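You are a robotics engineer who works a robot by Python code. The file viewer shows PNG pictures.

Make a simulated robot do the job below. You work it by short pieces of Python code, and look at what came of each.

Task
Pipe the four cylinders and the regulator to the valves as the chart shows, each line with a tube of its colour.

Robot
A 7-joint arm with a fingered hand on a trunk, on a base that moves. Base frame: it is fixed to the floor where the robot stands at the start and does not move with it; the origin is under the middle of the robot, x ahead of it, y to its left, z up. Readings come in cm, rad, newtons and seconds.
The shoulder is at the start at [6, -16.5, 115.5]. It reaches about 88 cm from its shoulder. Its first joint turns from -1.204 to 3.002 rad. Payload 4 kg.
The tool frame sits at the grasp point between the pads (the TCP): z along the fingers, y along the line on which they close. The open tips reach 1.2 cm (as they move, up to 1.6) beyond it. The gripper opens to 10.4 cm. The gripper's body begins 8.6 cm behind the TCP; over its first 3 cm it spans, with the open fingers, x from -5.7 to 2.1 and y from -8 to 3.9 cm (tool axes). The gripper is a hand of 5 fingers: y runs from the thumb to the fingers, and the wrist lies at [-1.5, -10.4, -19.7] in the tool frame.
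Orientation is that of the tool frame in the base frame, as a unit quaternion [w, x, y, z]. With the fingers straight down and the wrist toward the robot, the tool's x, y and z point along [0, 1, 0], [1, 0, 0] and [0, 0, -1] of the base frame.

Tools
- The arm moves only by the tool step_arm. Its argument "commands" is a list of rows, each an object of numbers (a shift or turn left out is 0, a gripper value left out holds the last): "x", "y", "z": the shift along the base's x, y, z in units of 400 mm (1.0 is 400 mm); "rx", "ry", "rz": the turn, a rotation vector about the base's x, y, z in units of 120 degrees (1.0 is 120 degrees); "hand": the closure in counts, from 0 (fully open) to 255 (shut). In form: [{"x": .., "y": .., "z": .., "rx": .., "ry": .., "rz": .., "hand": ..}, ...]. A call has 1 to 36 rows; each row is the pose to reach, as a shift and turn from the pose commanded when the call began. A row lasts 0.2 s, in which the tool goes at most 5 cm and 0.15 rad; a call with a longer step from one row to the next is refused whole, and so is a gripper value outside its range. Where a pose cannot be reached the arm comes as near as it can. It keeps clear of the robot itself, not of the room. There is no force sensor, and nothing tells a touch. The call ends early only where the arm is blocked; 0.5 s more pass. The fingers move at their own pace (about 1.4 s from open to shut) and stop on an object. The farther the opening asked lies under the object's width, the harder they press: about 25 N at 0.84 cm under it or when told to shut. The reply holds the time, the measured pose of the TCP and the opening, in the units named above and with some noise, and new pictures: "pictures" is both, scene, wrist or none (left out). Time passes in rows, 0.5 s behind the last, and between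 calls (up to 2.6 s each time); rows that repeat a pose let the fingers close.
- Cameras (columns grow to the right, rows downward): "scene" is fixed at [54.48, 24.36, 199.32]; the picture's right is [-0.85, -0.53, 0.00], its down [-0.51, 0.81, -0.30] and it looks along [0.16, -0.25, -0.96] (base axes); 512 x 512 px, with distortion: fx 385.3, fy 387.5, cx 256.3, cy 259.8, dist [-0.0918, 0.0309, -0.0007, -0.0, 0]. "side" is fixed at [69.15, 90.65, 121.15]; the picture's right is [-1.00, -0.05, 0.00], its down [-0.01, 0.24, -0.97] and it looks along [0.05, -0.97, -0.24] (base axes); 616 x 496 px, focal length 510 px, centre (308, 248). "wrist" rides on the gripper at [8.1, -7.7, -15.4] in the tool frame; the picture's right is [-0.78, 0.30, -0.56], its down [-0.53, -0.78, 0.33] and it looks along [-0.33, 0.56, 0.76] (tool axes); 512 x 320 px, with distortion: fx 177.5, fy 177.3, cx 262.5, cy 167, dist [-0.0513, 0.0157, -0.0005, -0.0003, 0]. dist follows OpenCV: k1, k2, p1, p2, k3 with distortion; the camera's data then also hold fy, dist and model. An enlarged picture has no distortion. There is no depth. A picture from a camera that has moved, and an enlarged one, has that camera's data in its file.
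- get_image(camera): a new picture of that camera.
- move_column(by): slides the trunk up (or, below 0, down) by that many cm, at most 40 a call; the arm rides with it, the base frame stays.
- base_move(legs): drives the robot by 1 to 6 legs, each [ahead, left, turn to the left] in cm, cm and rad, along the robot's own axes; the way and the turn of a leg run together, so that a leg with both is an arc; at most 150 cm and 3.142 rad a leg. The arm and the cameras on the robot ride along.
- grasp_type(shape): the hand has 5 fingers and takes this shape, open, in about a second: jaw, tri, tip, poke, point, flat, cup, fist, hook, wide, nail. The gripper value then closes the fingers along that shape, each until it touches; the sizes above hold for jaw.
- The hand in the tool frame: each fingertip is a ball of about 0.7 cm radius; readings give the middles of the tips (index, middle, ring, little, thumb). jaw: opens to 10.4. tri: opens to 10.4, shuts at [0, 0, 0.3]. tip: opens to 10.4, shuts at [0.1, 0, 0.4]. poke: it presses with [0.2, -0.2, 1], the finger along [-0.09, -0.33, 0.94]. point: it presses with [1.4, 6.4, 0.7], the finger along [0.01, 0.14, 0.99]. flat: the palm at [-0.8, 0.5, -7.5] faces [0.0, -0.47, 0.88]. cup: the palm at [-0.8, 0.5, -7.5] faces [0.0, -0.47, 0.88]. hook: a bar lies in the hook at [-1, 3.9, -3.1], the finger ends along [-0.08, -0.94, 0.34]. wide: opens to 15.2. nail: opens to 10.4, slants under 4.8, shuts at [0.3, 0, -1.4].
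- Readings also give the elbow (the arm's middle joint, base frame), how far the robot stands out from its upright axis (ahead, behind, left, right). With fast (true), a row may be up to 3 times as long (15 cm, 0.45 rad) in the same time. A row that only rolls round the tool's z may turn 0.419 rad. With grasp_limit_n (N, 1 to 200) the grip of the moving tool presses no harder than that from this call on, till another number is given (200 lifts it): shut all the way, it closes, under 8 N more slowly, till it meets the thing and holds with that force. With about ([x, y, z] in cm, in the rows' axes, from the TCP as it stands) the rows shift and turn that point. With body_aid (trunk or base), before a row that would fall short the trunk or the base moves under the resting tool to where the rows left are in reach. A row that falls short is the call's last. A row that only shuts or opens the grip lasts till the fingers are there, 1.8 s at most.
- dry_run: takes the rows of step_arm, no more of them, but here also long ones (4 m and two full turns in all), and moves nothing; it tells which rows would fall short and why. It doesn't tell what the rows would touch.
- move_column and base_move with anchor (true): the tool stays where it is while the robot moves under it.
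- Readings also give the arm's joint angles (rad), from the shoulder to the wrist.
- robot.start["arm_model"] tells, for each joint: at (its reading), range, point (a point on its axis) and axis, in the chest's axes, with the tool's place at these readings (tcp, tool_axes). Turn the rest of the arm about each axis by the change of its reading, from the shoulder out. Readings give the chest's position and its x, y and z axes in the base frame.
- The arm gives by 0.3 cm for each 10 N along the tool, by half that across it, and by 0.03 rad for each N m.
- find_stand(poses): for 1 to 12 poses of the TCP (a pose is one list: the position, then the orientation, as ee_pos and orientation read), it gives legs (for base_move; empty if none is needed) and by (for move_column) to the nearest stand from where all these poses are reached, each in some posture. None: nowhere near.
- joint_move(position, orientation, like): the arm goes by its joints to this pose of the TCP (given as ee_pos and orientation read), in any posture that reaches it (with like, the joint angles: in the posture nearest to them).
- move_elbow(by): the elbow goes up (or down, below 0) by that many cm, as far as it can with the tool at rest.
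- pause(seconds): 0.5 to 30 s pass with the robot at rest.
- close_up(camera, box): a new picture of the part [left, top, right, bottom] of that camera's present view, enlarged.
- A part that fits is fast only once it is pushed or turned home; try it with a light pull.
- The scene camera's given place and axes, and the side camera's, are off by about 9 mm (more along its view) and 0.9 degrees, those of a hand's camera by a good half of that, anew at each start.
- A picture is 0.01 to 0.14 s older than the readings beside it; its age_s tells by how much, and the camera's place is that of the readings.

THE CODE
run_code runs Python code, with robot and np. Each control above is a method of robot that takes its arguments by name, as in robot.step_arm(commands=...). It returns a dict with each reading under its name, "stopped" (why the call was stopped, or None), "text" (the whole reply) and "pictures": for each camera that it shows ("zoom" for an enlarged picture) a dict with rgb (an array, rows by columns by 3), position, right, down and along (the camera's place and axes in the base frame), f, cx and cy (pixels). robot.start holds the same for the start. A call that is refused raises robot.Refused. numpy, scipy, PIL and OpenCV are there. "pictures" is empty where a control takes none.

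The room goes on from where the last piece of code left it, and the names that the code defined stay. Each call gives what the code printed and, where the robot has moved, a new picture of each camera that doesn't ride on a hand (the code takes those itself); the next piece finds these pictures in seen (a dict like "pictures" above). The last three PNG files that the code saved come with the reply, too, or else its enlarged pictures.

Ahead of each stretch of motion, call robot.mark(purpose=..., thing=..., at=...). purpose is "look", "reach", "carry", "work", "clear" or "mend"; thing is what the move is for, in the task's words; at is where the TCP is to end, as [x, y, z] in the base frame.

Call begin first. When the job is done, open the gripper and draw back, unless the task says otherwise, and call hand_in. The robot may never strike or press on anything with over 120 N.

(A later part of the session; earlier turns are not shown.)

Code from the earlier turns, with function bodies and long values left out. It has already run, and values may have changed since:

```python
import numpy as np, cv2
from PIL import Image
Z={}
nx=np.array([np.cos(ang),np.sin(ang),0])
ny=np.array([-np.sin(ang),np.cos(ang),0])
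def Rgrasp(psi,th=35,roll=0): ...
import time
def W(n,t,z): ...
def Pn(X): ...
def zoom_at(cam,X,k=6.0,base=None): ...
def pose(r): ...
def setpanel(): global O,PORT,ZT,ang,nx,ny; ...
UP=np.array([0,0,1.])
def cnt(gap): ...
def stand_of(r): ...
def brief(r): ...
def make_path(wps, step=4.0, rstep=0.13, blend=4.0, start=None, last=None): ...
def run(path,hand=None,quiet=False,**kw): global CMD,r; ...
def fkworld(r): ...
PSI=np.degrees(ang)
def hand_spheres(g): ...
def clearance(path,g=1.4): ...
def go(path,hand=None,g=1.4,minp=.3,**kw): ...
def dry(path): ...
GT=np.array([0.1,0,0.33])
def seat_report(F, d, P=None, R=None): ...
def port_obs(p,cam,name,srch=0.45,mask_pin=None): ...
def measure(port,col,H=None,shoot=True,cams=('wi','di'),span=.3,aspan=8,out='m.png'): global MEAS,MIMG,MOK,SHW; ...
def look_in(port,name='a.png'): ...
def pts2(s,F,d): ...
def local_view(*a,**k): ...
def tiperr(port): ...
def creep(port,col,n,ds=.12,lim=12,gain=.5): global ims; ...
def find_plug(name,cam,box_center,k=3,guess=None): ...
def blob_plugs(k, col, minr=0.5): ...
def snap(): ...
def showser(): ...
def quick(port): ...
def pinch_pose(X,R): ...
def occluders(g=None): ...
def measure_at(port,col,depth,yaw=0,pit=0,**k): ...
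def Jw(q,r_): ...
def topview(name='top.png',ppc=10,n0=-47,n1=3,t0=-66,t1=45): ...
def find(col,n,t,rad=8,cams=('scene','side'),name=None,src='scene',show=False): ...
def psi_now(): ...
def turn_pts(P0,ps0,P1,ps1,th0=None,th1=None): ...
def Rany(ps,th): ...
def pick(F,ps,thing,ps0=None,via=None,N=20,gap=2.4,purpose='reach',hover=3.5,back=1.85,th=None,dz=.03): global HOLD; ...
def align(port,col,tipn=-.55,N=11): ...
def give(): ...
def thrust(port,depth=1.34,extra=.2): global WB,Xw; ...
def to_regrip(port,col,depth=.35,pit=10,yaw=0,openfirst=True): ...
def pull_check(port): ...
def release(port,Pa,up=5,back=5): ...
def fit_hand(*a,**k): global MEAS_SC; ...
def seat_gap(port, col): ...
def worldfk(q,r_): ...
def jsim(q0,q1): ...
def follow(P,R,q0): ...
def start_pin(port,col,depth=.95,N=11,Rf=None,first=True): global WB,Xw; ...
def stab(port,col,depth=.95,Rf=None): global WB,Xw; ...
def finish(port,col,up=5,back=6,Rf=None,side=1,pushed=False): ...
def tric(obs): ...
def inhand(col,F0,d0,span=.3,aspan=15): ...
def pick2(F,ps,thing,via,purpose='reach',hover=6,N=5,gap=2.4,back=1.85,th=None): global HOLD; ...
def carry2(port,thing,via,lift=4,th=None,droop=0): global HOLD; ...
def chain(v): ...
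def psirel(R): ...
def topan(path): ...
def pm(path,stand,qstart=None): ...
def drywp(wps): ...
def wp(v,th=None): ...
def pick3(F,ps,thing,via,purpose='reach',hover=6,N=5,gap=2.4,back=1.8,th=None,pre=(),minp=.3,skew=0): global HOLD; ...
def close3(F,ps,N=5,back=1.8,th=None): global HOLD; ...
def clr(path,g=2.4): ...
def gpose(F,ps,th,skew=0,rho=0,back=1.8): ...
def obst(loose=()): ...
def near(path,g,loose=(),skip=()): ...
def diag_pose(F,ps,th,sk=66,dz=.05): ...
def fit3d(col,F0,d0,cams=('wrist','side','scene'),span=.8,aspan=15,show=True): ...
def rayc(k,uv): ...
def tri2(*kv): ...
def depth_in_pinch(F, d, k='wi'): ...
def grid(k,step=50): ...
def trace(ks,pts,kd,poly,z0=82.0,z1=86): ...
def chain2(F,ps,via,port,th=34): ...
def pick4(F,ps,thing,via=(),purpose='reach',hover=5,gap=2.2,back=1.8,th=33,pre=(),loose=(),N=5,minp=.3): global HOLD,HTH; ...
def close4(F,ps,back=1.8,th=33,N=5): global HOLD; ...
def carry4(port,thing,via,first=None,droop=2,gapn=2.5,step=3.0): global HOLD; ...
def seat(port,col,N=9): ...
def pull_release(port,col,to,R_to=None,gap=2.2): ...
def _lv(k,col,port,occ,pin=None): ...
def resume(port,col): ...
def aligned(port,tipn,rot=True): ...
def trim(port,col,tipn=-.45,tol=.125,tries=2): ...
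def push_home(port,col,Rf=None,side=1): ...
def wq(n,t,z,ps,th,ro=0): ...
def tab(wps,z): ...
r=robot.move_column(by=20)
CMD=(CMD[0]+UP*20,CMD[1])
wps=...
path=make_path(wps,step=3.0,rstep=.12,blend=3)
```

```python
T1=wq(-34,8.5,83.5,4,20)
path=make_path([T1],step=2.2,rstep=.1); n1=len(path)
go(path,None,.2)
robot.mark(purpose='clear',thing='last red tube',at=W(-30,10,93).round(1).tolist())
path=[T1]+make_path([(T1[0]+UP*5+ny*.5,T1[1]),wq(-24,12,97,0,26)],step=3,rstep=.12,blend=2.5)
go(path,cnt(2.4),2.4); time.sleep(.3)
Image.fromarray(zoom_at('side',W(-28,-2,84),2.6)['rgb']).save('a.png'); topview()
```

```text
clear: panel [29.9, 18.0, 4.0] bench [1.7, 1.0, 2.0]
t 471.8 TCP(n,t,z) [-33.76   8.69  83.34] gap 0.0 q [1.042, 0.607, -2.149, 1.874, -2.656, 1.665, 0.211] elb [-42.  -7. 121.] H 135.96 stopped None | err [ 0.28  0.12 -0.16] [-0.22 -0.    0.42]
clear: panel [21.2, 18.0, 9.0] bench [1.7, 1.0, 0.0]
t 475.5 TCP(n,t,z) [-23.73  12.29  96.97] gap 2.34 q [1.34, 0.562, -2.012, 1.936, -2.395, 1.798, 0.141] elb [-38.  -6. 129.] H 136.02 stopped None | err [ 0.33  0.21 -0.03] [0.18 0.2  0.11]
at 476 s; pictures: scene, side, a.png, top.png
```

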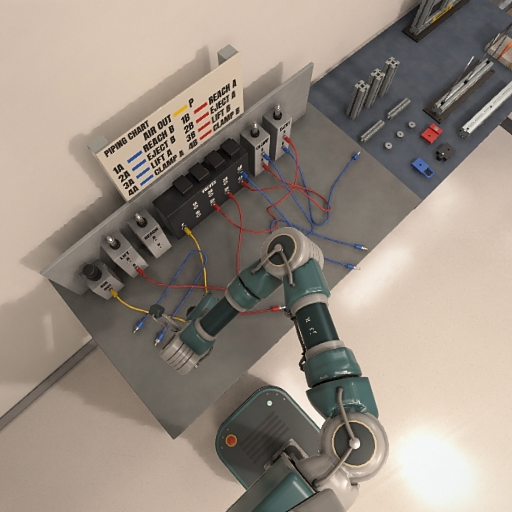

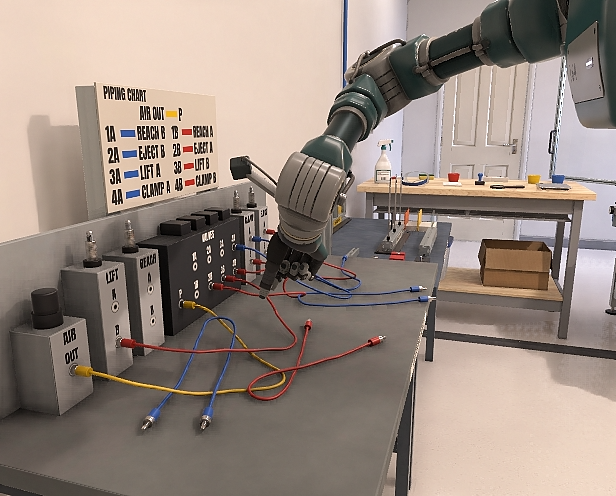

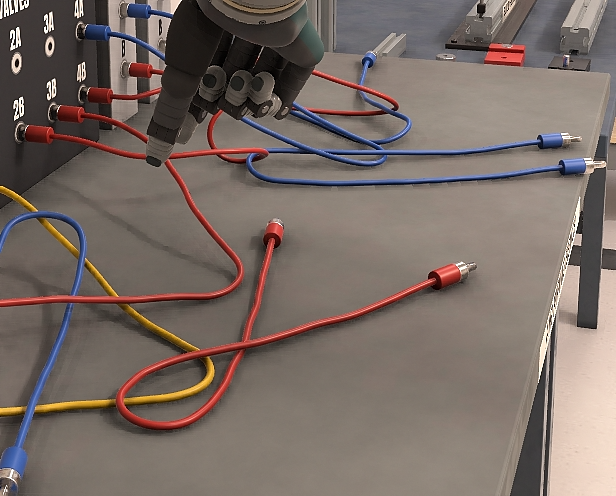

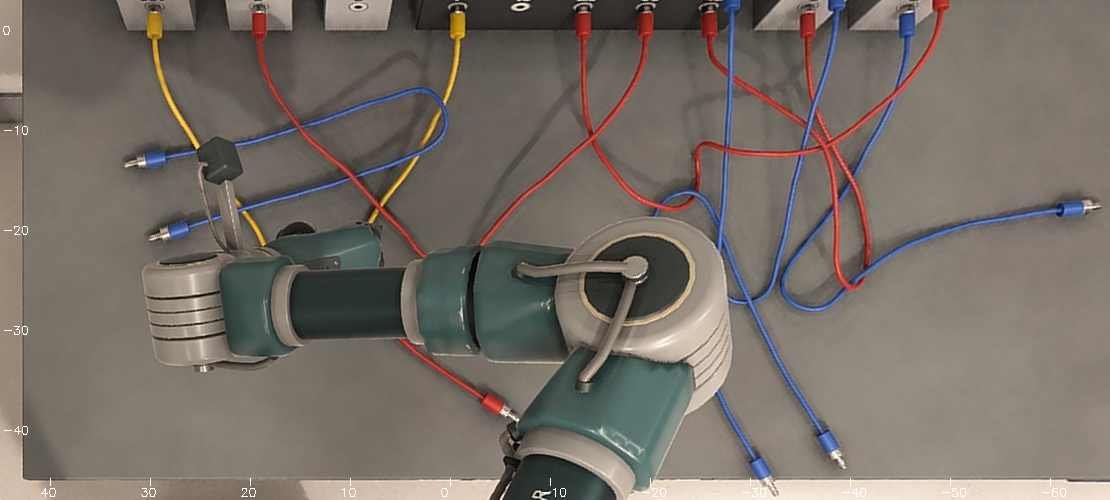

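```python
Z['s1']=zoom_at('scene',W(-9,5,85),9); grid('s1').save('a.png')
Z['d1']=zoom_at('side',W(-9,5,85),7); grid('d1').save('b.png')
```

```text
at 476 s; pictures: a.png, b.png
```

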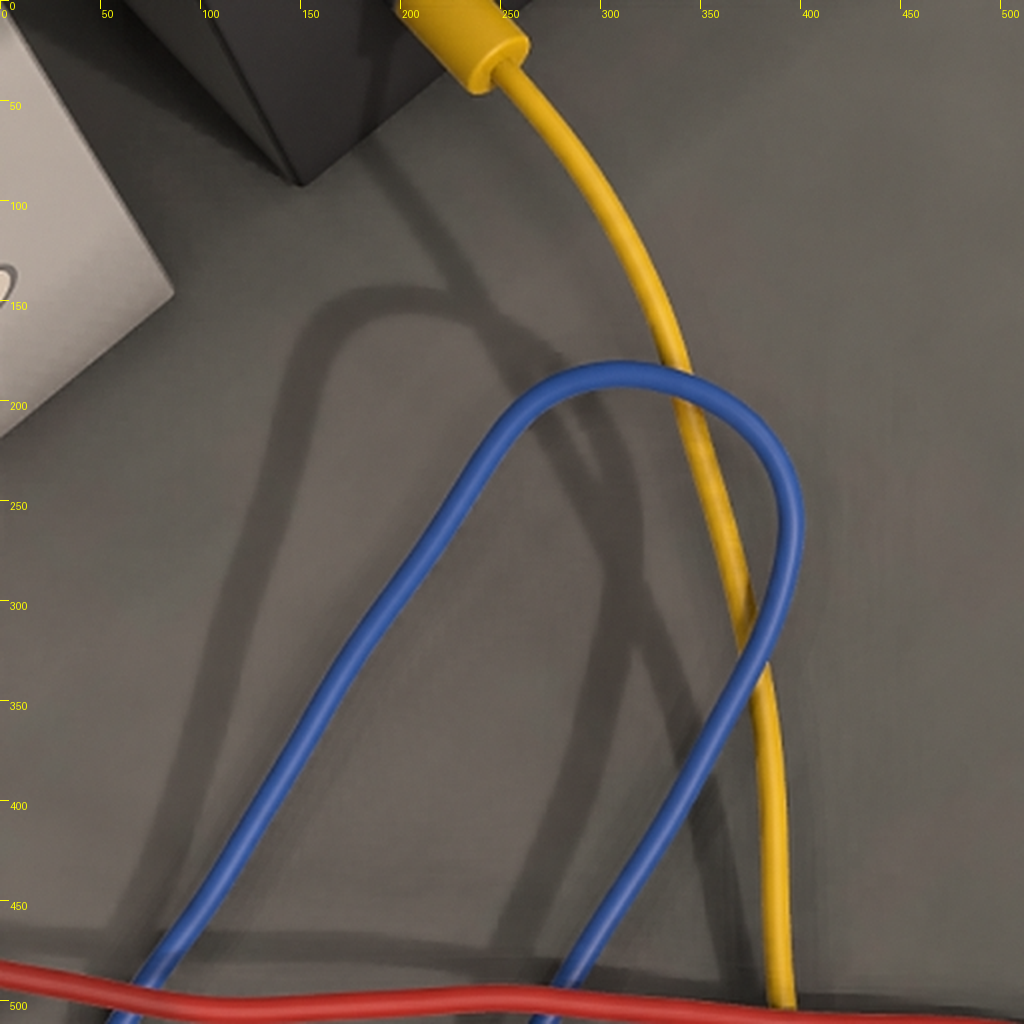

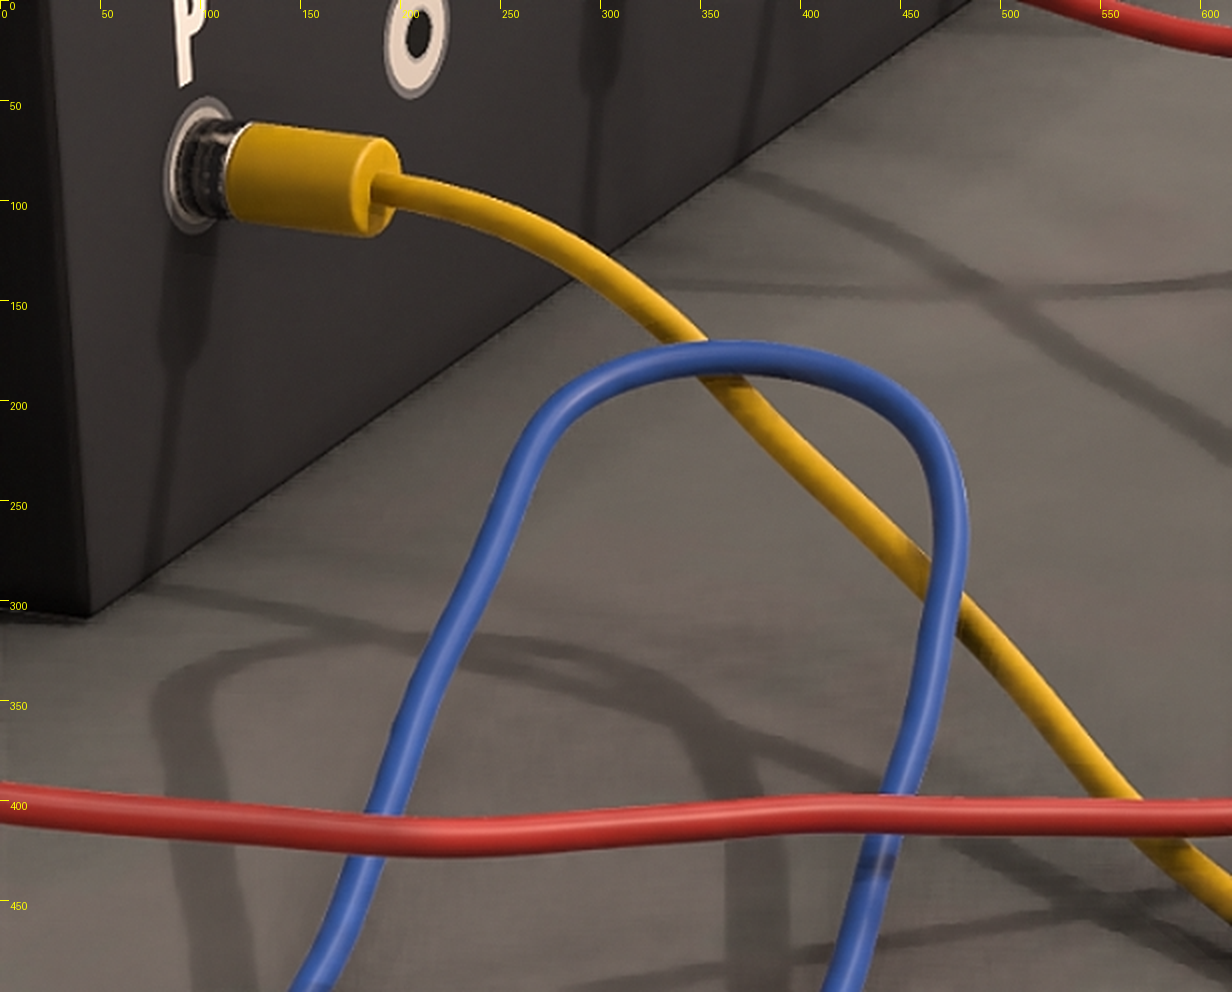

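```python
import inspect
topview()
```

```text
at 476 s; pictures: top.png
```

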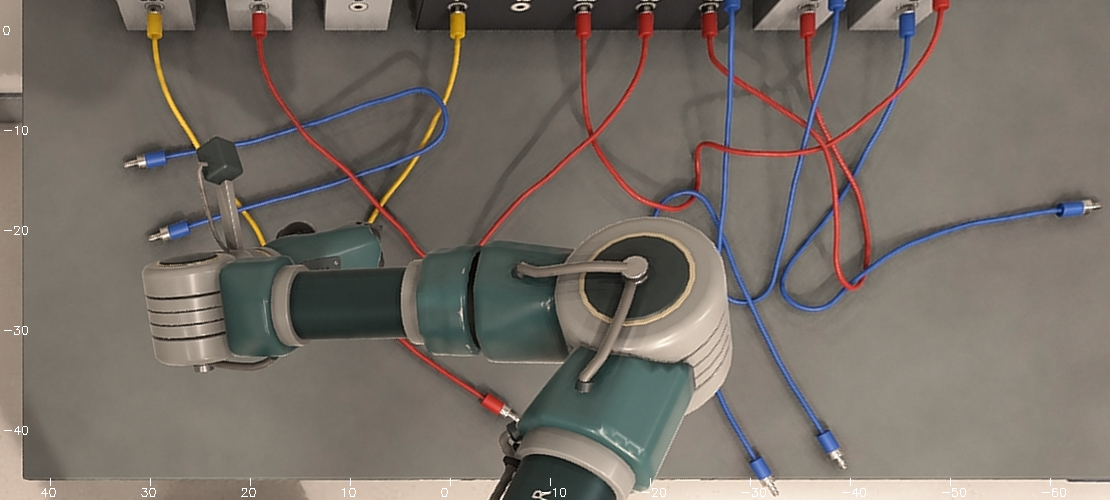

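```python
Z['s1']=zoom_at('scene',W(-12,8,85),6); Z['d1']=zoom_at('side',W(-12,8,85),4)
grid('s1').save('a.png'); grid('d1').save('b.png')
Image.fromarray(robot.get_image(camera='side')['pictures']['side']['rgb']).resize((1232,992),Image.LANCZOS).save('c.png')
```

```text
at 476 s; pictures: a.png, b.png, c.png
```

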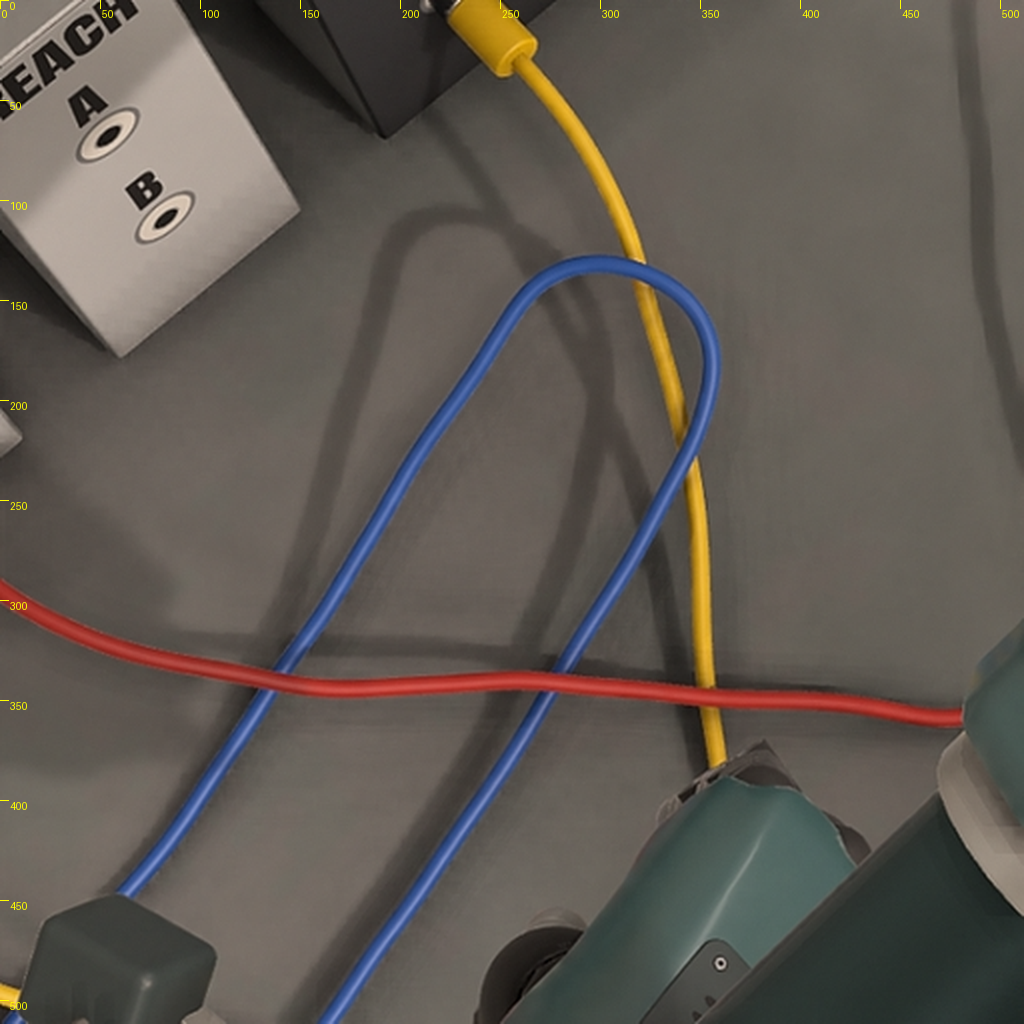

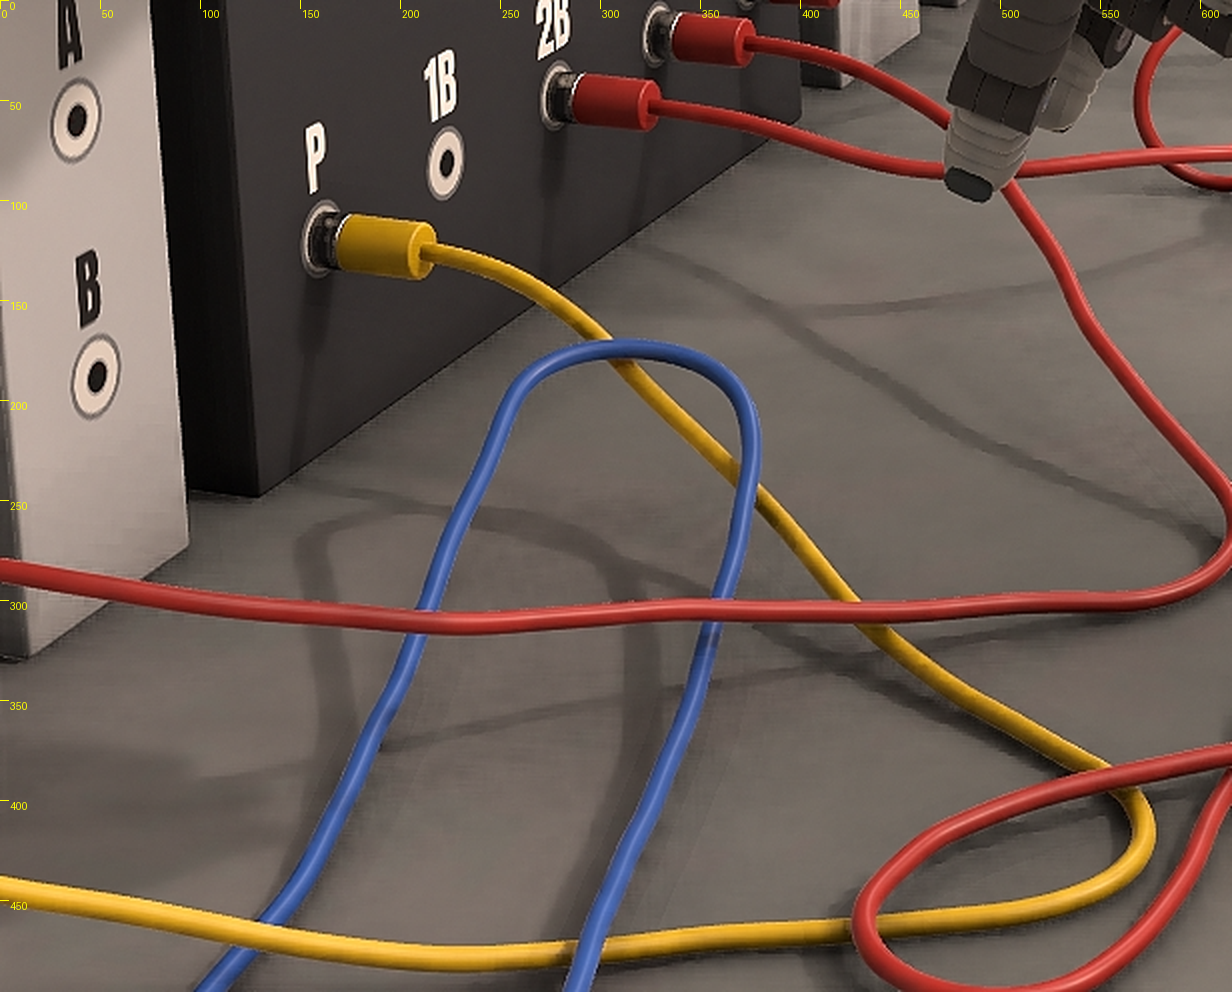

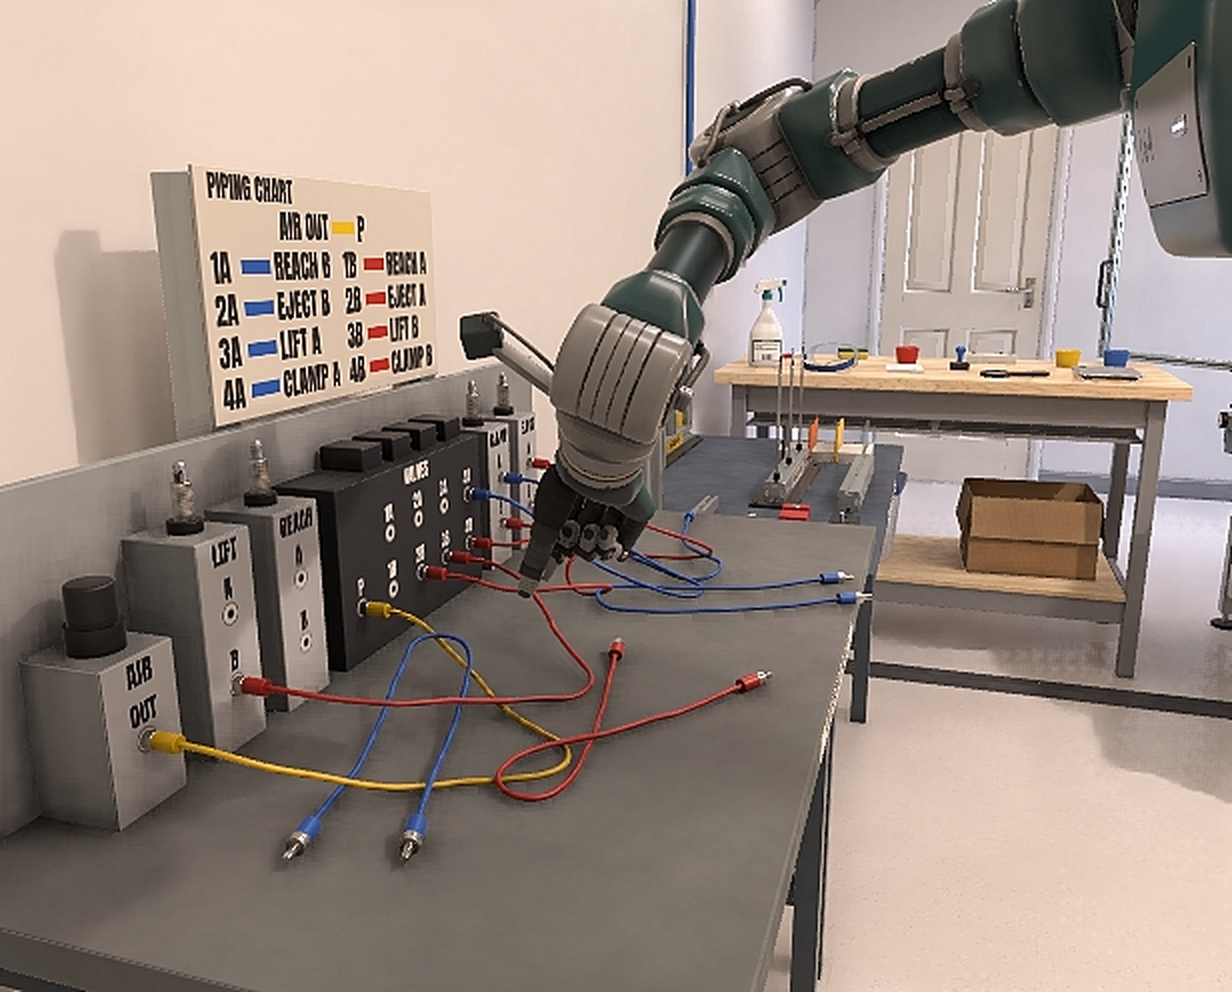

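```python
poly=[(115,480),(150,445),(180,385),(205,325),(222,275),(243,230),(260,193),(285,177),(315,174),(345,180),(368,198),(376,225),(370,262),(360,298),(345,360),(320,420),(290,490)]
XB=trace('s1',[(100,398),(143,333),(170,290),(200,240),(230,195),(255,158),(280,136),(310,132),(340,148),(355,180),(345,228),(320,272),(282,335),(240,400)],'d1',poly,82,88.5)
print('yellow')
XY=trace('s1',[(262,32),(290,65),(310,105),(325,150),(340,205),(349,260),(353,340)],'d1',[(212,125),(250,135),(285,155),(315,185),(350,217),(385,252),(425,300),(470,340),(540,380)],82,88.5)
print('red')
XR=trace('s1',[(10,297),(70,325),(143,341),(210,343),(282,341),(353,349)],'d1',[(0,286),(100,302),(205,311),(300,307),(400,305),(500,302),(590,297)],82,88.5)
brief(r)
```

```text
(100, 398) [-10.8   18.47  82.34] 0.2
(143, 333) [-9.73 14.66 82.68] 0.2
(170, 290) [-9.04 12.17 83.12] 0.1
(200, 240) [-8.46  9.36 84.42] 0.1
(230, 195) [-7.78  6.68 84.84] 0.2
(255, 158) [-7.32  4.47 85.44] 0.1
(280, 136) [-7.5   2.8  86.04] 0.4
(310, 132) [-8.43  1.53 86.16] 0.4
(340, 148) [-10.08   0.93  85.92] 0.2
(355, 180) [-11.71   1.41  85.24] 0.2
(345, 228) [-12.64   3.26  83.  ] 1.0
(320, 272) [-13.96   5.89  84.26] 1.3
(282, 335) [-15.85   9.61  86.48] 0.0
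(240, 400) [-15.78  13.23  82.24] 0.2
yellow
(262, 32) [-3.   -0.04 87.48] 0.3
(290, 65) [-5.24  0.02 87.08] 0.2
(310, 105) [-7.36  0.59 86.34] 0.2
(325, 150) [-9.44  1.51 85.38] 0.1
(340, 205) [-11.95   2.78  84.42] 0.0
(349, 260) [-14.32   4.31  83.66] 0.7
(353, 340) [-17.52   6.9   82.92] 0.4
red
(10, 297) [-5.24 18.4  87.16] 0.7
(70, 325) [-8.18 17.11 86.46] 0.9
(143, 341) [-11.03  14.93  85.56] 0.9
(210, 343) [-13.2   12.49  84.88] 1.3
(282, 341) [-15.38   9.69  84.04] 0.6
(353, 349) [-18.02   7.25  83.44] 1.6
t 475.5 TCP(n,t,z) [-23.73  12.29  96.97] gap 2.34 q [1.34, 0.562, -2.012, 1.936, -2.395, 1.798, 0.141] elb [-38.  -6. 129.] H 136.02 stopped None | err [ 0.33  0.21 -0.03] [0.18 0.2  0.11]
at 476 s; pictures: none, as the robot has not moved
```

```python
def dens(X,k=12): return np.vstack([np.linspace(a,b,k) for a,b in zip(X[:-1],X[1:])])
XB2=XB.copy(); XB2[10]=W(-13.1,3.2,84.6); XB2[11]=W(-13.9,5.9,84.0); XB2[12]=W(-14.9,9.6,83.2)
def tubeclr(P,R,g,T):
    S=hand_spheres(g); C=np.array([c for c,_ in S]); rr=np.array([x for _,x in S]); X=P+C@R.T
    D=np.linalg.norm(X[:,None]-dens(T)[None],axis=2).min(1)-rr-.22; return round(float(D.min()),2),int(D.argmin())
for ps in (-25,-35,-45):
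  for th in (22,28,34):
    R=Rgrasp(PSI+ps,th); Xc=W(-7.65,6.0,85.0); P=Xc-UP*1.35-R@GT
    print(ps,th,clr([(P,R)],2.6),'blue',tubeclr(P,R,2.6,XB2),'yel',tubeclr(P,R,2.6,XY),'red',tubeclr(P,R,2.6,XR),tab([(P,R)],136),'cam',Pn(P+R@np.array([8.4,-8.2,-16.1])).round(1))
```

```text
-25 22 clear: panel [0.5, 18.0, 0.0] bench [2.1, 1.0, 0.0] blue (0.54, 4) yel (0.57, 1) red (2.75, 10) [0.42] cam [ -2.8  12.8 102. ]
-25 28 clear: panel [2.2, 18.0, 0.0] bench [2.0, 1.0, 0.0] blue (0.43, 5) yel (0.56, 1) red (2.17, 10) [0.52] cam [ -4.5  13.6 102.1]
-25 34 clear: panel [4.0, 18.0, 0.0] bench [2.0, 1.0, 0.0] blue (0.17, 9) yel (0.56, 1) red (1.68, 10) [0.53] cam [ -6.3  14.4 101.9]
-35 22 clear: panel [-0.6, 18.0, 0.0] bench [2.1, 1.0, 0.0] blue (0.77, 4) yel (0.62, 1) red (2.16, 10) [-9.0] cam [ -1.7  11.8 102. ]
-35 28 clear: panel [1.0, 18.0, 0.0] bench [2.0, 1.0, 0.0] blue (0.77, 4) yel (0.64, 1) red (1.52, 10) [-9.0] cam [ -3.3  12.9 102.1]
-35 34 clear: panel [2.5, 18.0, 0.0] bench [2.0, 1.0, 0.0] blue (0.39, 10) yel (0.66, 1) red (0.99, 10) [-9.0] cam [ -4.8  14.  101.9]
-45 22 clear: panel [-1.5, 18.0, 0.0] bench [2.1, 1.0, 0.0] blue (0.97, 4) yel (0.8, 1) red (1.76, 10) [-9.0] cam [ -0.8  10.7 102. ]
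-45 28 clear: panel [-0.2, 18.0, 0.0] bench [2.0, 1.0, 0.0] blue (0.98, 4) yel (0.83, 1) red (1.1, 10) [-9.0] cam [ -2.1  12.1 102.1]
-45 34 clear: panel [1.2, 18.0, 0.0] bench [2.0, 1.0, 0.0] blue (0.8, 10) yel (0.87, 1) red (0.54, 10) [-9.0] cam [ -3.5  13.4 101.9]
at 476 s; pictures: none, as the robot has not moved
```

```python
R=Rgrasp(PSI-26,26); Xc=W(-7.7,6.2,85.0); Pg=Xc-UP*1.35-R@GT; G=3.1
path=make_path([(Pg+UP*6-nx*1.0,R),(Pg+UP*2,R),(Pg,R)],step=3.6,rstep=.135,blend=4)
print('blue',min(tubeclr(P_,R_,G,XB2) for P_,R_ in path),'yel',min(tubeclr(P_,R_,G,XY) for P_,R_ in path),'red',min(tubeclr(P_,R_,G,XR) for P_,R_ in path))
near(path,G); print(pm(path,stand_of(r),np.array(r['joint angles'])))
robot.mark(purpose='reach',thing='blue tube for 1A and REACH B',at=Pg.round(1).tolist())
go(path,cnt(G),G); time.sleep(.2)
a=zoom_at('side',Xc,7)['rgb']; b=zoom_at('wrist',Xc,2.5)['rgb']
Image.fromarray(a).save('a.png'); Image.fromarray(b).resize((1024,640),Image.LANCZOS).save('b.png')
```

```text
blue (0.35, 4) yel (0.47, 1) red (2.13, 10)
near: {}
[(0.35, [1.5, 0.5, -2.2, 1.9, -2.3, 1.7, 0.3], [1.1, 0.1, -2.2, 0.5, -2.0, 1.3, -0.2]), (-9.0, [1.5, 0.4, -2.3, 1.9, 0.9, -1.6, -2.9], [1.2, -0.1, -3.0, 0.5, 2.1, -1.1, 3.0])]
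clear: panel [1.6, 18.0, 7.0] bench [2.1, 1.0, 8.0]
t 478.5 TCP(n,t,z) [-7.8   6.88 83.94] gap 3.05 q [1.073, 0.089, -1.894, 0.525, -2.227, 1.403, -0.176] elb [-37.  10. 119.] H 135.98 stopped None | err [0.26 0.53 0.04] [-0.23  0.18  0.15]
at 479 s; pictures: scene, side, a.png, b.png
```

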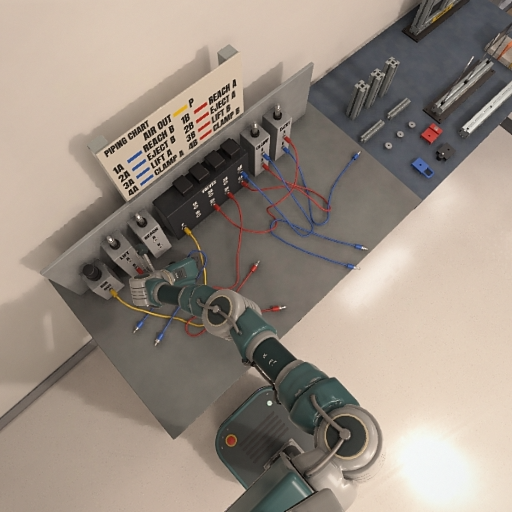

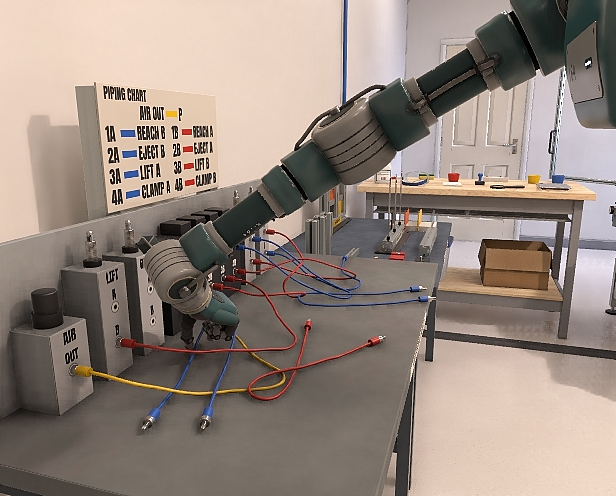

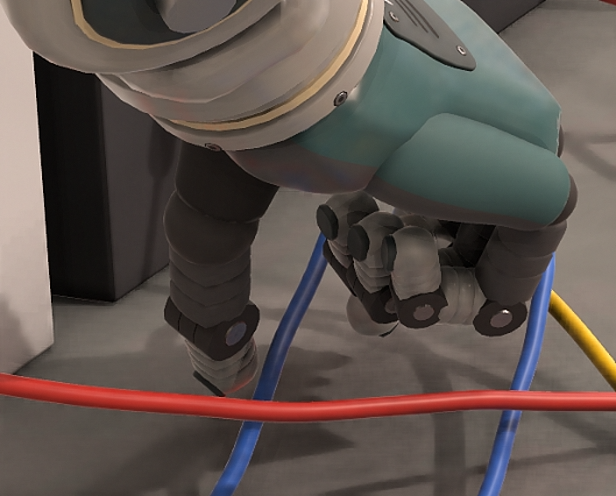

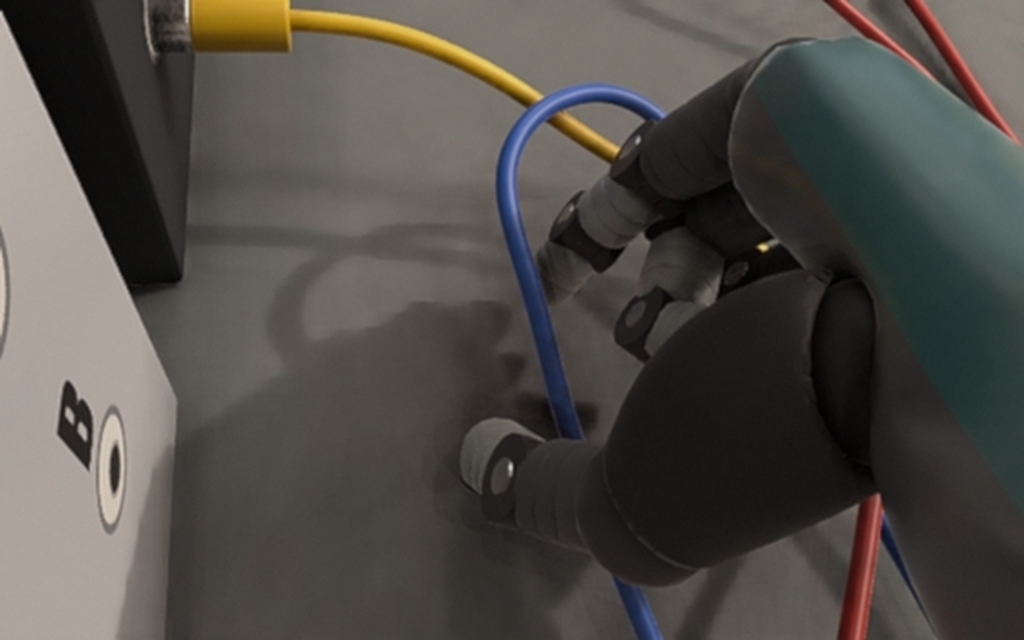

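```python
P1=CMD[0]-UP*.45-ny*.3; R=CMD[1]
run([(P1,R),(P1,R)],[None,255],grasp_limit_n=10,quiet=True); print(r['fingertips'][0],r['fingertips'][4])
robot.mark(purpose='carry',thing='blue tube: lift it out from under the other lines',at=W(-20,2,123).round(1).tolist())
path=make_path([(P1+UP*4-ny*1.5-nx*.7,R),(W(-10,2,93),R)],step=3); near(path,0); go(path,g=.2); time.sleep(.2)
a=zoom_at('side',CMD[0]-UP*4,4)['rgb']; b=zoom_at('wrist',CMD[0],2)['rgb']
Image.fromarray(a).save('a.png'); Image.fromarray(b).resize((1024,640),Image.LANCZOS).save('b.png')
```

```text
[0.24, 0.45, 0.39] [-0.06, -0.77, 0.39]
near: {}
clear: panel [1.7, 18.0, 0.0] bench [2.6, 1.0, 0.0]
t 483.1 TCP(n,t,z) [-9.68  2.2  93.13] gap 0.0 q [1.272, 0.424, -1.89, 1.117, -2.213, 1.607, -0.061] elb [-36.  -1. 126.] H 136.16 stopped None | err [0.36 0.11 0.13] [-0.08  0.12 -0.04]
at 484 s; pictures: scene, side, a.png, b.png
```

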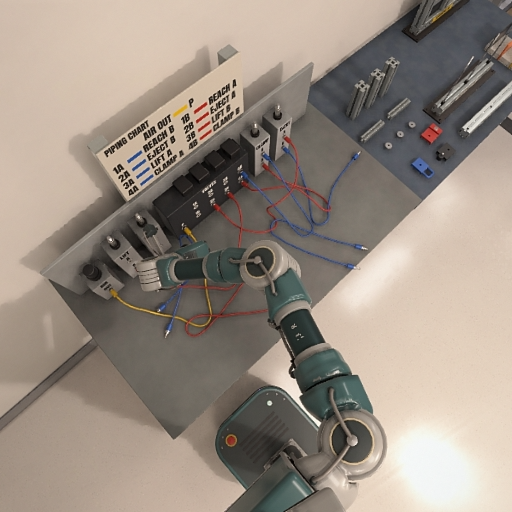

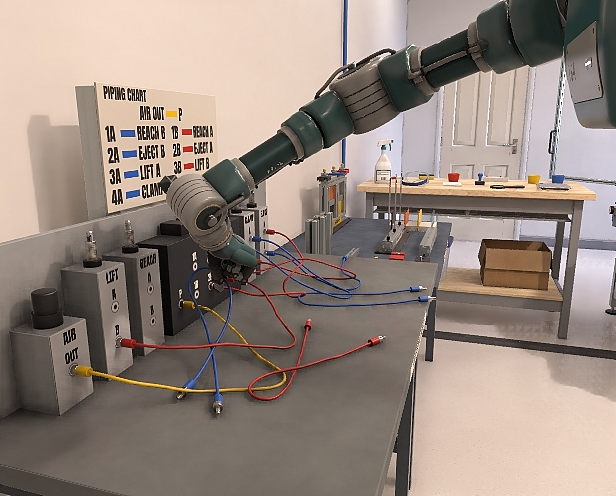

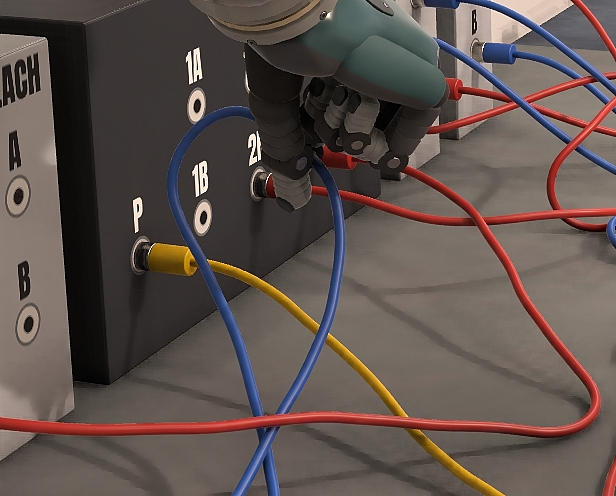

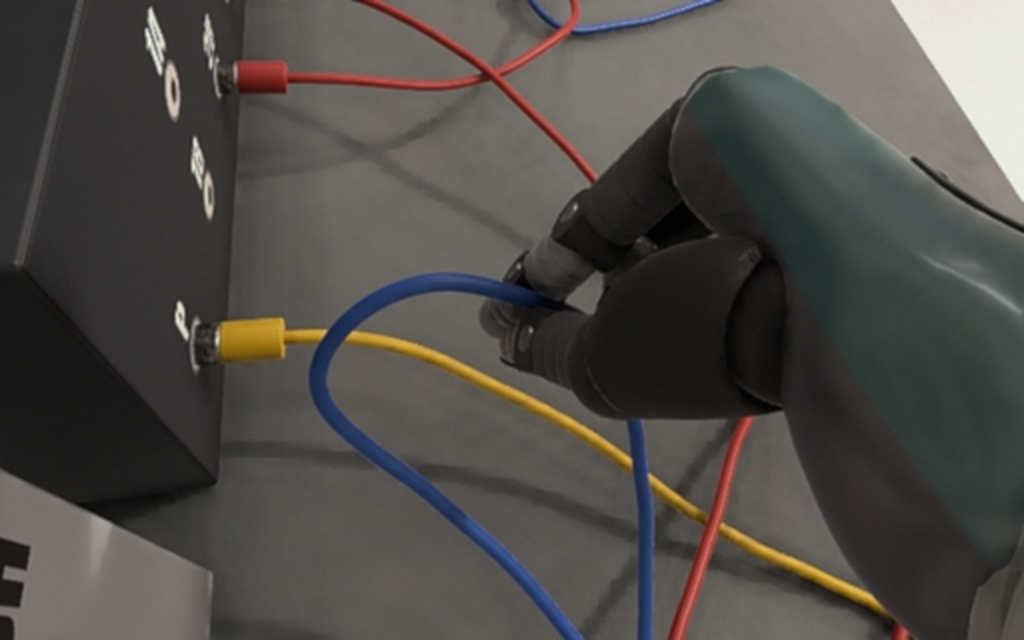

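```python
R=CMD[1]
wps=[wq(-13,-5,103,-26,26),wq(-17,-4,115,-28,28),wq(-22,2,125,-30,30)]
path=make_path(wps,step=3.0,blend=5); print(pm(path,stand_of(r),np.array(r['joint angles']))); near(path,0); go(path,g=.2); time.sleep(.3)
a=zoom_at('side',W(-15,5,102),1.7)['rgb']
Image.fromarray(a).resize((1232,992),Image.LANCZOS).save('a.png')
```

```text
[(0.19, [1.4, 0.4, -2.0, 1.2, -2.1, 1.5, -0.0], [2.3, 0.6, -2.3, 2.0, -1.5, 1.8, 0.2]), (-9.0, [1.6, 0.2, -2.7, 1.2, 1.6, -1.2, -3.1], [2.6, -0.0, -3.0, 2.0, 2.1, -1.1, 3.1])]
near: {}
clear: panel [3.9, 18.0, 0.0] bench [9.0, 0.0, 0.0]
t 487.9 TCP(n,t,z) [-21.74   2.18 125.1 ] gap 0.0 q [2.22, 0.646, -2.217, 1.941, -1.585, 1.902, 0.185] elb [-43.  -8. 152.] H 136.08 stopped None | err [0.3  0.11 0.1 ] [-0.02  0.28  0.11]
at 489 s; pictures: scene, side, a.png
```

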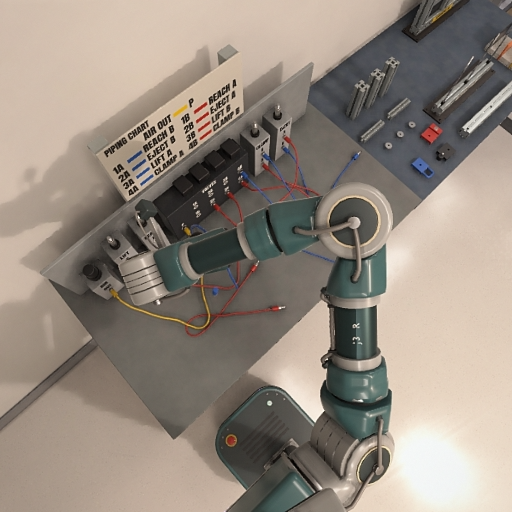

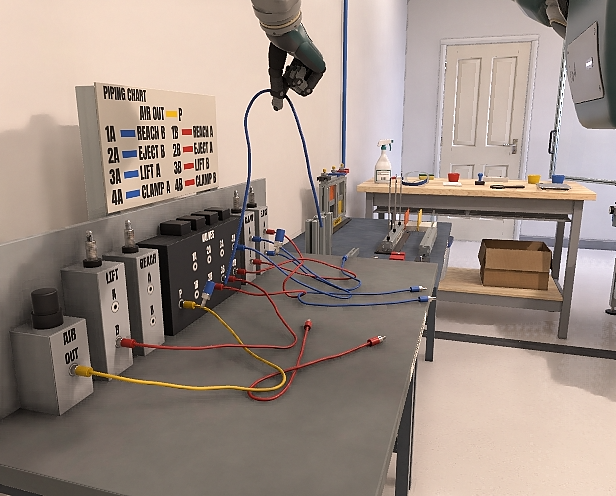

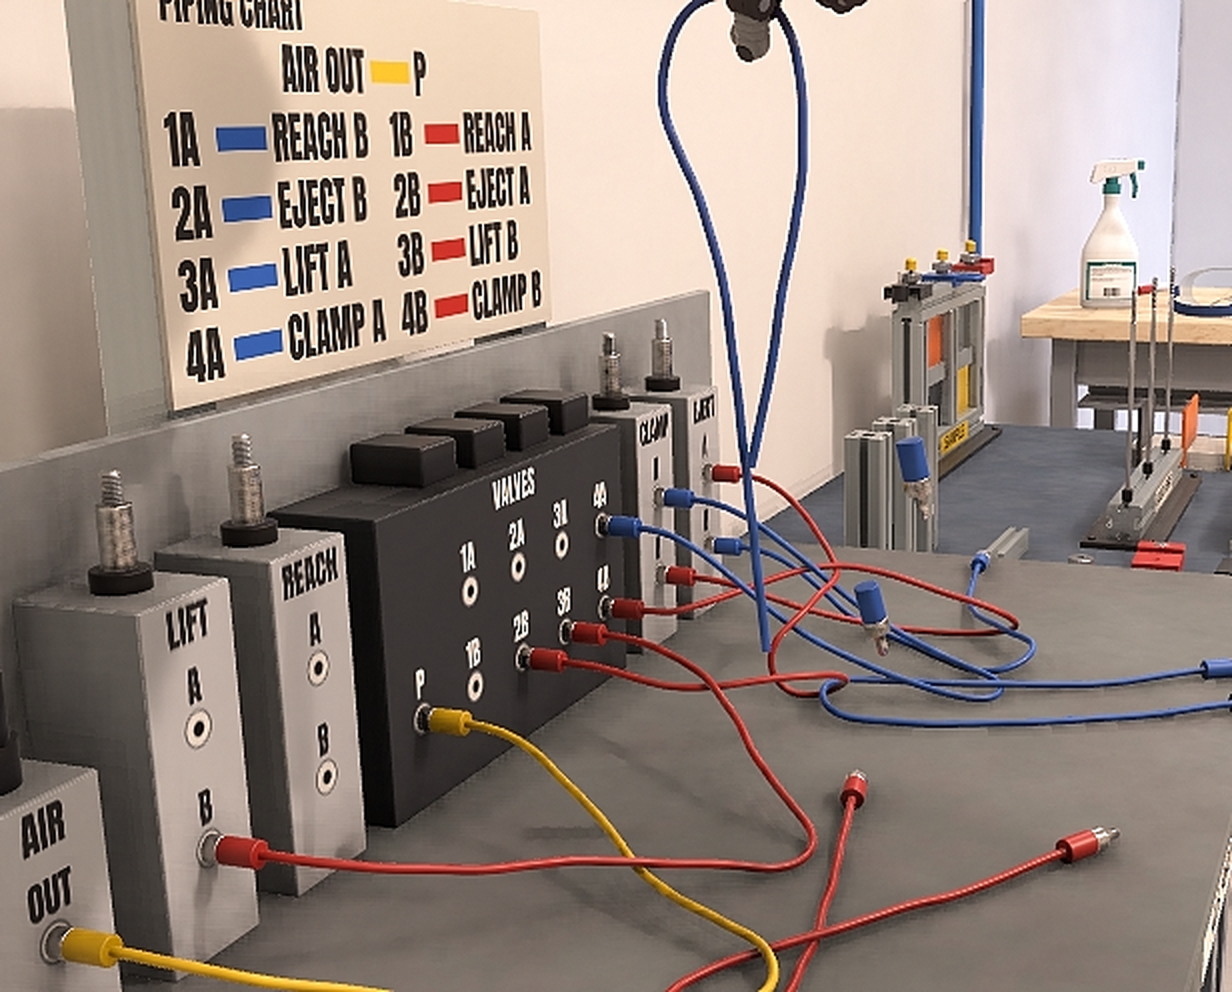

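```python
st=stand_of(r); print(np.round(st,1))
for H in (112,116,120,124,128):
    out=[]
    for p in ('REACHB','REACHA','1B','1A','LIFTA','3A'):
        P=PORT[p]-nx*2.2; out.append((p,tab([(P,Rgrasp(PSI,38)),(P-nx*4,Rgrasp(PSI,30))],H)))
    print(H,out)
for H in (116,124,136):
    print(H,tab([wq(-14,34,125 if H==136 else 113,-45,30),wq(-22,28,108,-45,30),wq(-31,22,98,-45,30),wq(-36,19,86,-45,30),wq(-36,19,86,-30,26),wq(-17,33,83,36,36),wq(-24,-9,83,-70,36),wq(-37,-4,83,-125,36)],H))
```

```text
[-72.   27.1  -0.  136.1]
112 [('REACHB', [0.49, 0.47]), ('REACHA', [0.49, 0.43]), ('1B', [0.47, 0.54]), ('1A', [0.54, 0.52]), ('LIFTA', [0.45, 0.4]), ('3A', [0.53, 0.57])]
116 [('REACHB', [0.5, 0.48]), ('REACHA', [0.49, 0.45]), ('1B', [0.46, 0.53]), ('1A', [0.5, 0.54]), ('LIFTA', [0.47, 0.42]), ('3A', [0.48, 0.57])]
120 [('REACHB', [0.49, 0.49]), ('REACHA', [0.51, 0.48]), ('1B', [0.41, 0.47]), ('1A', [0.46, 0.55]), ('LIFTA', [0.46, 0.45]), ('3A', [0.46, 0.52])]
124 [('REACHB', [0.47, 0.53]), ('REACHA', [0.49, 0.48]), ('1B', [0.4, 0.47]), ('1A', [0.44, 0.5]), ('LIFTA', [0.49, 0.44]), ('3A', [0.42, 0.51])]
128 [('REACHB', [0.42, 0.48]), ('REACHA', [0.49, 0.51]), ('1B', [0.42, 0.43]), ('1A', [0.39, 0.47]), ('LIFTA', [0.52, 0.47]), ('3A', [0.4, 0.46])]
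116 [-0.19, 0.15, 0.32, 0.32, 0.33, 0.39, 0.24, 0.28]
124 [-0.08, 0.19, 0.31, 0.3, 0.29, 0.28, 0.32, 0.36]
136 [-0.08, 0.21, 0.29, 0.31, 0.29, 0.39, 0.44, 0.45]
at 489 s; pictures: none, as the robot has not moved
```

```python
for ps in (0,-15,-30):
  for th in (15,25,35):
    a=[wq(-22,18,125,(ps-30)/2,(th+30)/2),wq(-15,33,125,ps,th)]
    p1=make_path(a,step=3.5)
    b=[wq(-22,28,107,ps-8,th),wq(-31,22,99,-35,28),wq(-36,19,87,-45,28)]
    p2=make_path(b,step=3.5,start=wq(-15,33,112,ps,th))
    print(ps,th,pm(p1,stand_of(r),np.array(r['joint angles']))[0],pm(p2,stand_of(r)[:3]+(123,))[0])
a=zoom_at('side',W(-15,5,102),1.7)['rgb']
Image.fromarray(a).save('a.png')
```

```text
0 15 (0.21, [2.3, 0.5, -2.4, 1.9, -1.5, 1.8, 0.2], [2.2, -0.2, -2.3, 1.3, -1.2, 1.6, -0.4]) (0.27, [2.2, -0.1, -2.2, 1.3, -1.3, 1.7, -0.3], [1.6, 0.1, -2.3, 1.9, -1.4, 1.6, 1.1])
0 25 (0.21, [2.3, 0.5, -2.4, 1.9, -1.5, 1.8, 0.2], [2.2, -0.1, -2.2, 1.4, -1.4, 1.7, -0.2]) (0.31, [2.1, -0.1, -2.1, 1.4, -1.4, 1.7, -0.1], [1.6, 0.1, -2.3, 1.9, -1.4, 1.6, 1.1])
0 35 (0.21, [2.3, 0.5, -2.4, 2.0, -1.5, 1.8, 0.2], [2.1, -0.1, -2.1, 1.5, -1.6, 1.7, 0.0]) (0.31, [2.1, -0.1, -2.1, 1.6, -1.5, 1.7, 0.1], [1.6, 0.1, -2.3, 1.9, -1.4, 1.6, 1.1])
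-15 15 (0.18, [2.3, 0.5, -2.4, 1.9, -1.5, 1.8, 0.2], [2.1, -0.2, -2.2, 1.1, -1.1, 1.8, -0.2]) (0.2, [2.1, -0.2, -2.2, 1.1, -1.1, 1.8, -0.2], [1.7, 0.0, -2.3, 1.9, -1.3, 1.5, 1.1])
-15 25 (0.19, [2.3, 0.5, -2.4, 1.9, -1.5, 1.8, 0.2], [2.1, -0.2, -2.2, 1.2, -1.3, 1.8, -0.1]) (0.2, [2.1, -0.2, -2.2, 1.2, -1.2, 1.8, -0.0], [1.7, 0.0, -2.3, 1.9, -1.3, 1.5, 1.1])
-15 35 (0.19, [2.3, 0.5, -2.4, 1.9, -1.5, 1.8, 0.2], [2.1, -0.2, -2.2, 1.3, -1.4, 1.8, 0.1]) (0.2, [2.1, -0.2, -2.2, 1.3, -1.4, 1.8, 0.2], [1.7, 0.0, -2.3, 1.9, -1.3, 1.5, 1.1])
-30 15 (0.08, [2.3, 0.5, -2.4, 1.9, -1.5, 1.8, 0.2], [2.1, -0.3, -2.3, 0.8, -1.0, 1.9, -0.1]) (0.11, [2.1, -0.3, -2.3, 0.9, -0.9, 1.9, -0.1], [1.6, 0.1, -2.3, 1.9, -1.4, 1.6, 1.1])
-30 25 (0.09, [2.3, 0.5, -2.4, 1.9, -1.5, 1.8, 0.2], [2.1, -0.3, -2.2, 1.0, -1.1, 1.9, 0.0]) (0.11, [2.1, -0.3, -2.2, 1.0, -1.1, 1.9, 0.1], [1.6, 0.1, -2.2, 1.9, -1.5, 1.7, 1.1])
-30 35 (0.09, [2.3, 0.5, -2.4, 1.9, -1.5, 1.8, 0.2], [2.0, -0.3, -2.2, 1.0, -1.2, 1.9, 0.2]) (0.1, [2.1, -0.3, -2.2, 1.1, -1.2, 1.9, 0.2], [1.6, 0.1, -2.2, 1.9, -1.5, 1.7, 1.1])
at 492 s; pictures: a.png
```

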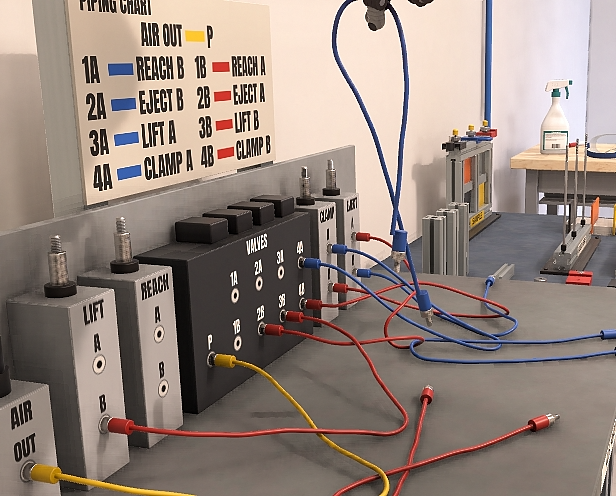

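```python
robot.mark(purpose='carry',thing='blue tube: lay it on the free left part of the bench',at=W(-37,18,87).round(1).tolist())
p1=make_path([wq(-19,16,125,-20,29),wq(-14,31,125,-10,28)],step=2.8,blend=6)
b=[wq(-19,34.5,108.5,-14,28),wq(-27,28,103,-32,28),wq(-34,21,95,-46,28),wq(-37,18,87,-50,28)]
p2=make_path(b,step=3.0,start=wq(-14,31,113,-10,28))
print(pm(p1,stand_of(r),np.array(r['joint angles']))[0],pm(p2,stand_of(r)[:3]+(124,))[0])
go(p1,g=.2)
r=robot.move_column(by=-12); CMD=pose(r); brief(r)
a=zoom_at('side',W(-15,28,95),1.7)['rgb']; Image.fromarray(a).save('a.png')
```

```text
(0.2, [2.3, 0.5, -2.4, 1.9, -1.5, 1.8, 0.2], [2.1, -0.1, -2.2, 1.3, -1.4, 1.7, -0.0]) (0.21, [2.1, -0.1, -2.2, 1.3, -1.4, 1.7, -0.0], [1.7, 0.1, -2.3, 1.9, -1.3, 1.5, 1.1])
clear: panel [10.4, 18.0, 12.0] bench [9.0, 0.0, 0.0]
t 496.7 TCP(n,t,z) [-13.7   31.02 125.17] gap 0.0 q [2.002, -0.056, -1.974, 1.325, -1.56, 1.895, -0.021] elb [-35.  15. 149.] H 135.93 stopped None | err [ 0.3  -0.06  0.17] [-0.07 -0.23 -0.19]
t 499.0 TCP(n,t,z) [-13.84  31.08 113.12] gap 0.0 q [1.998, -0.056, -1.972, 1.323, -1.562, 1.901, -0.026] elb [-35.  15. 138.] H 124.05 stopped None | err [0. 0. 0.] [0. 0. 0.]
at 499 s; pictures: scene, side, a.png
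```

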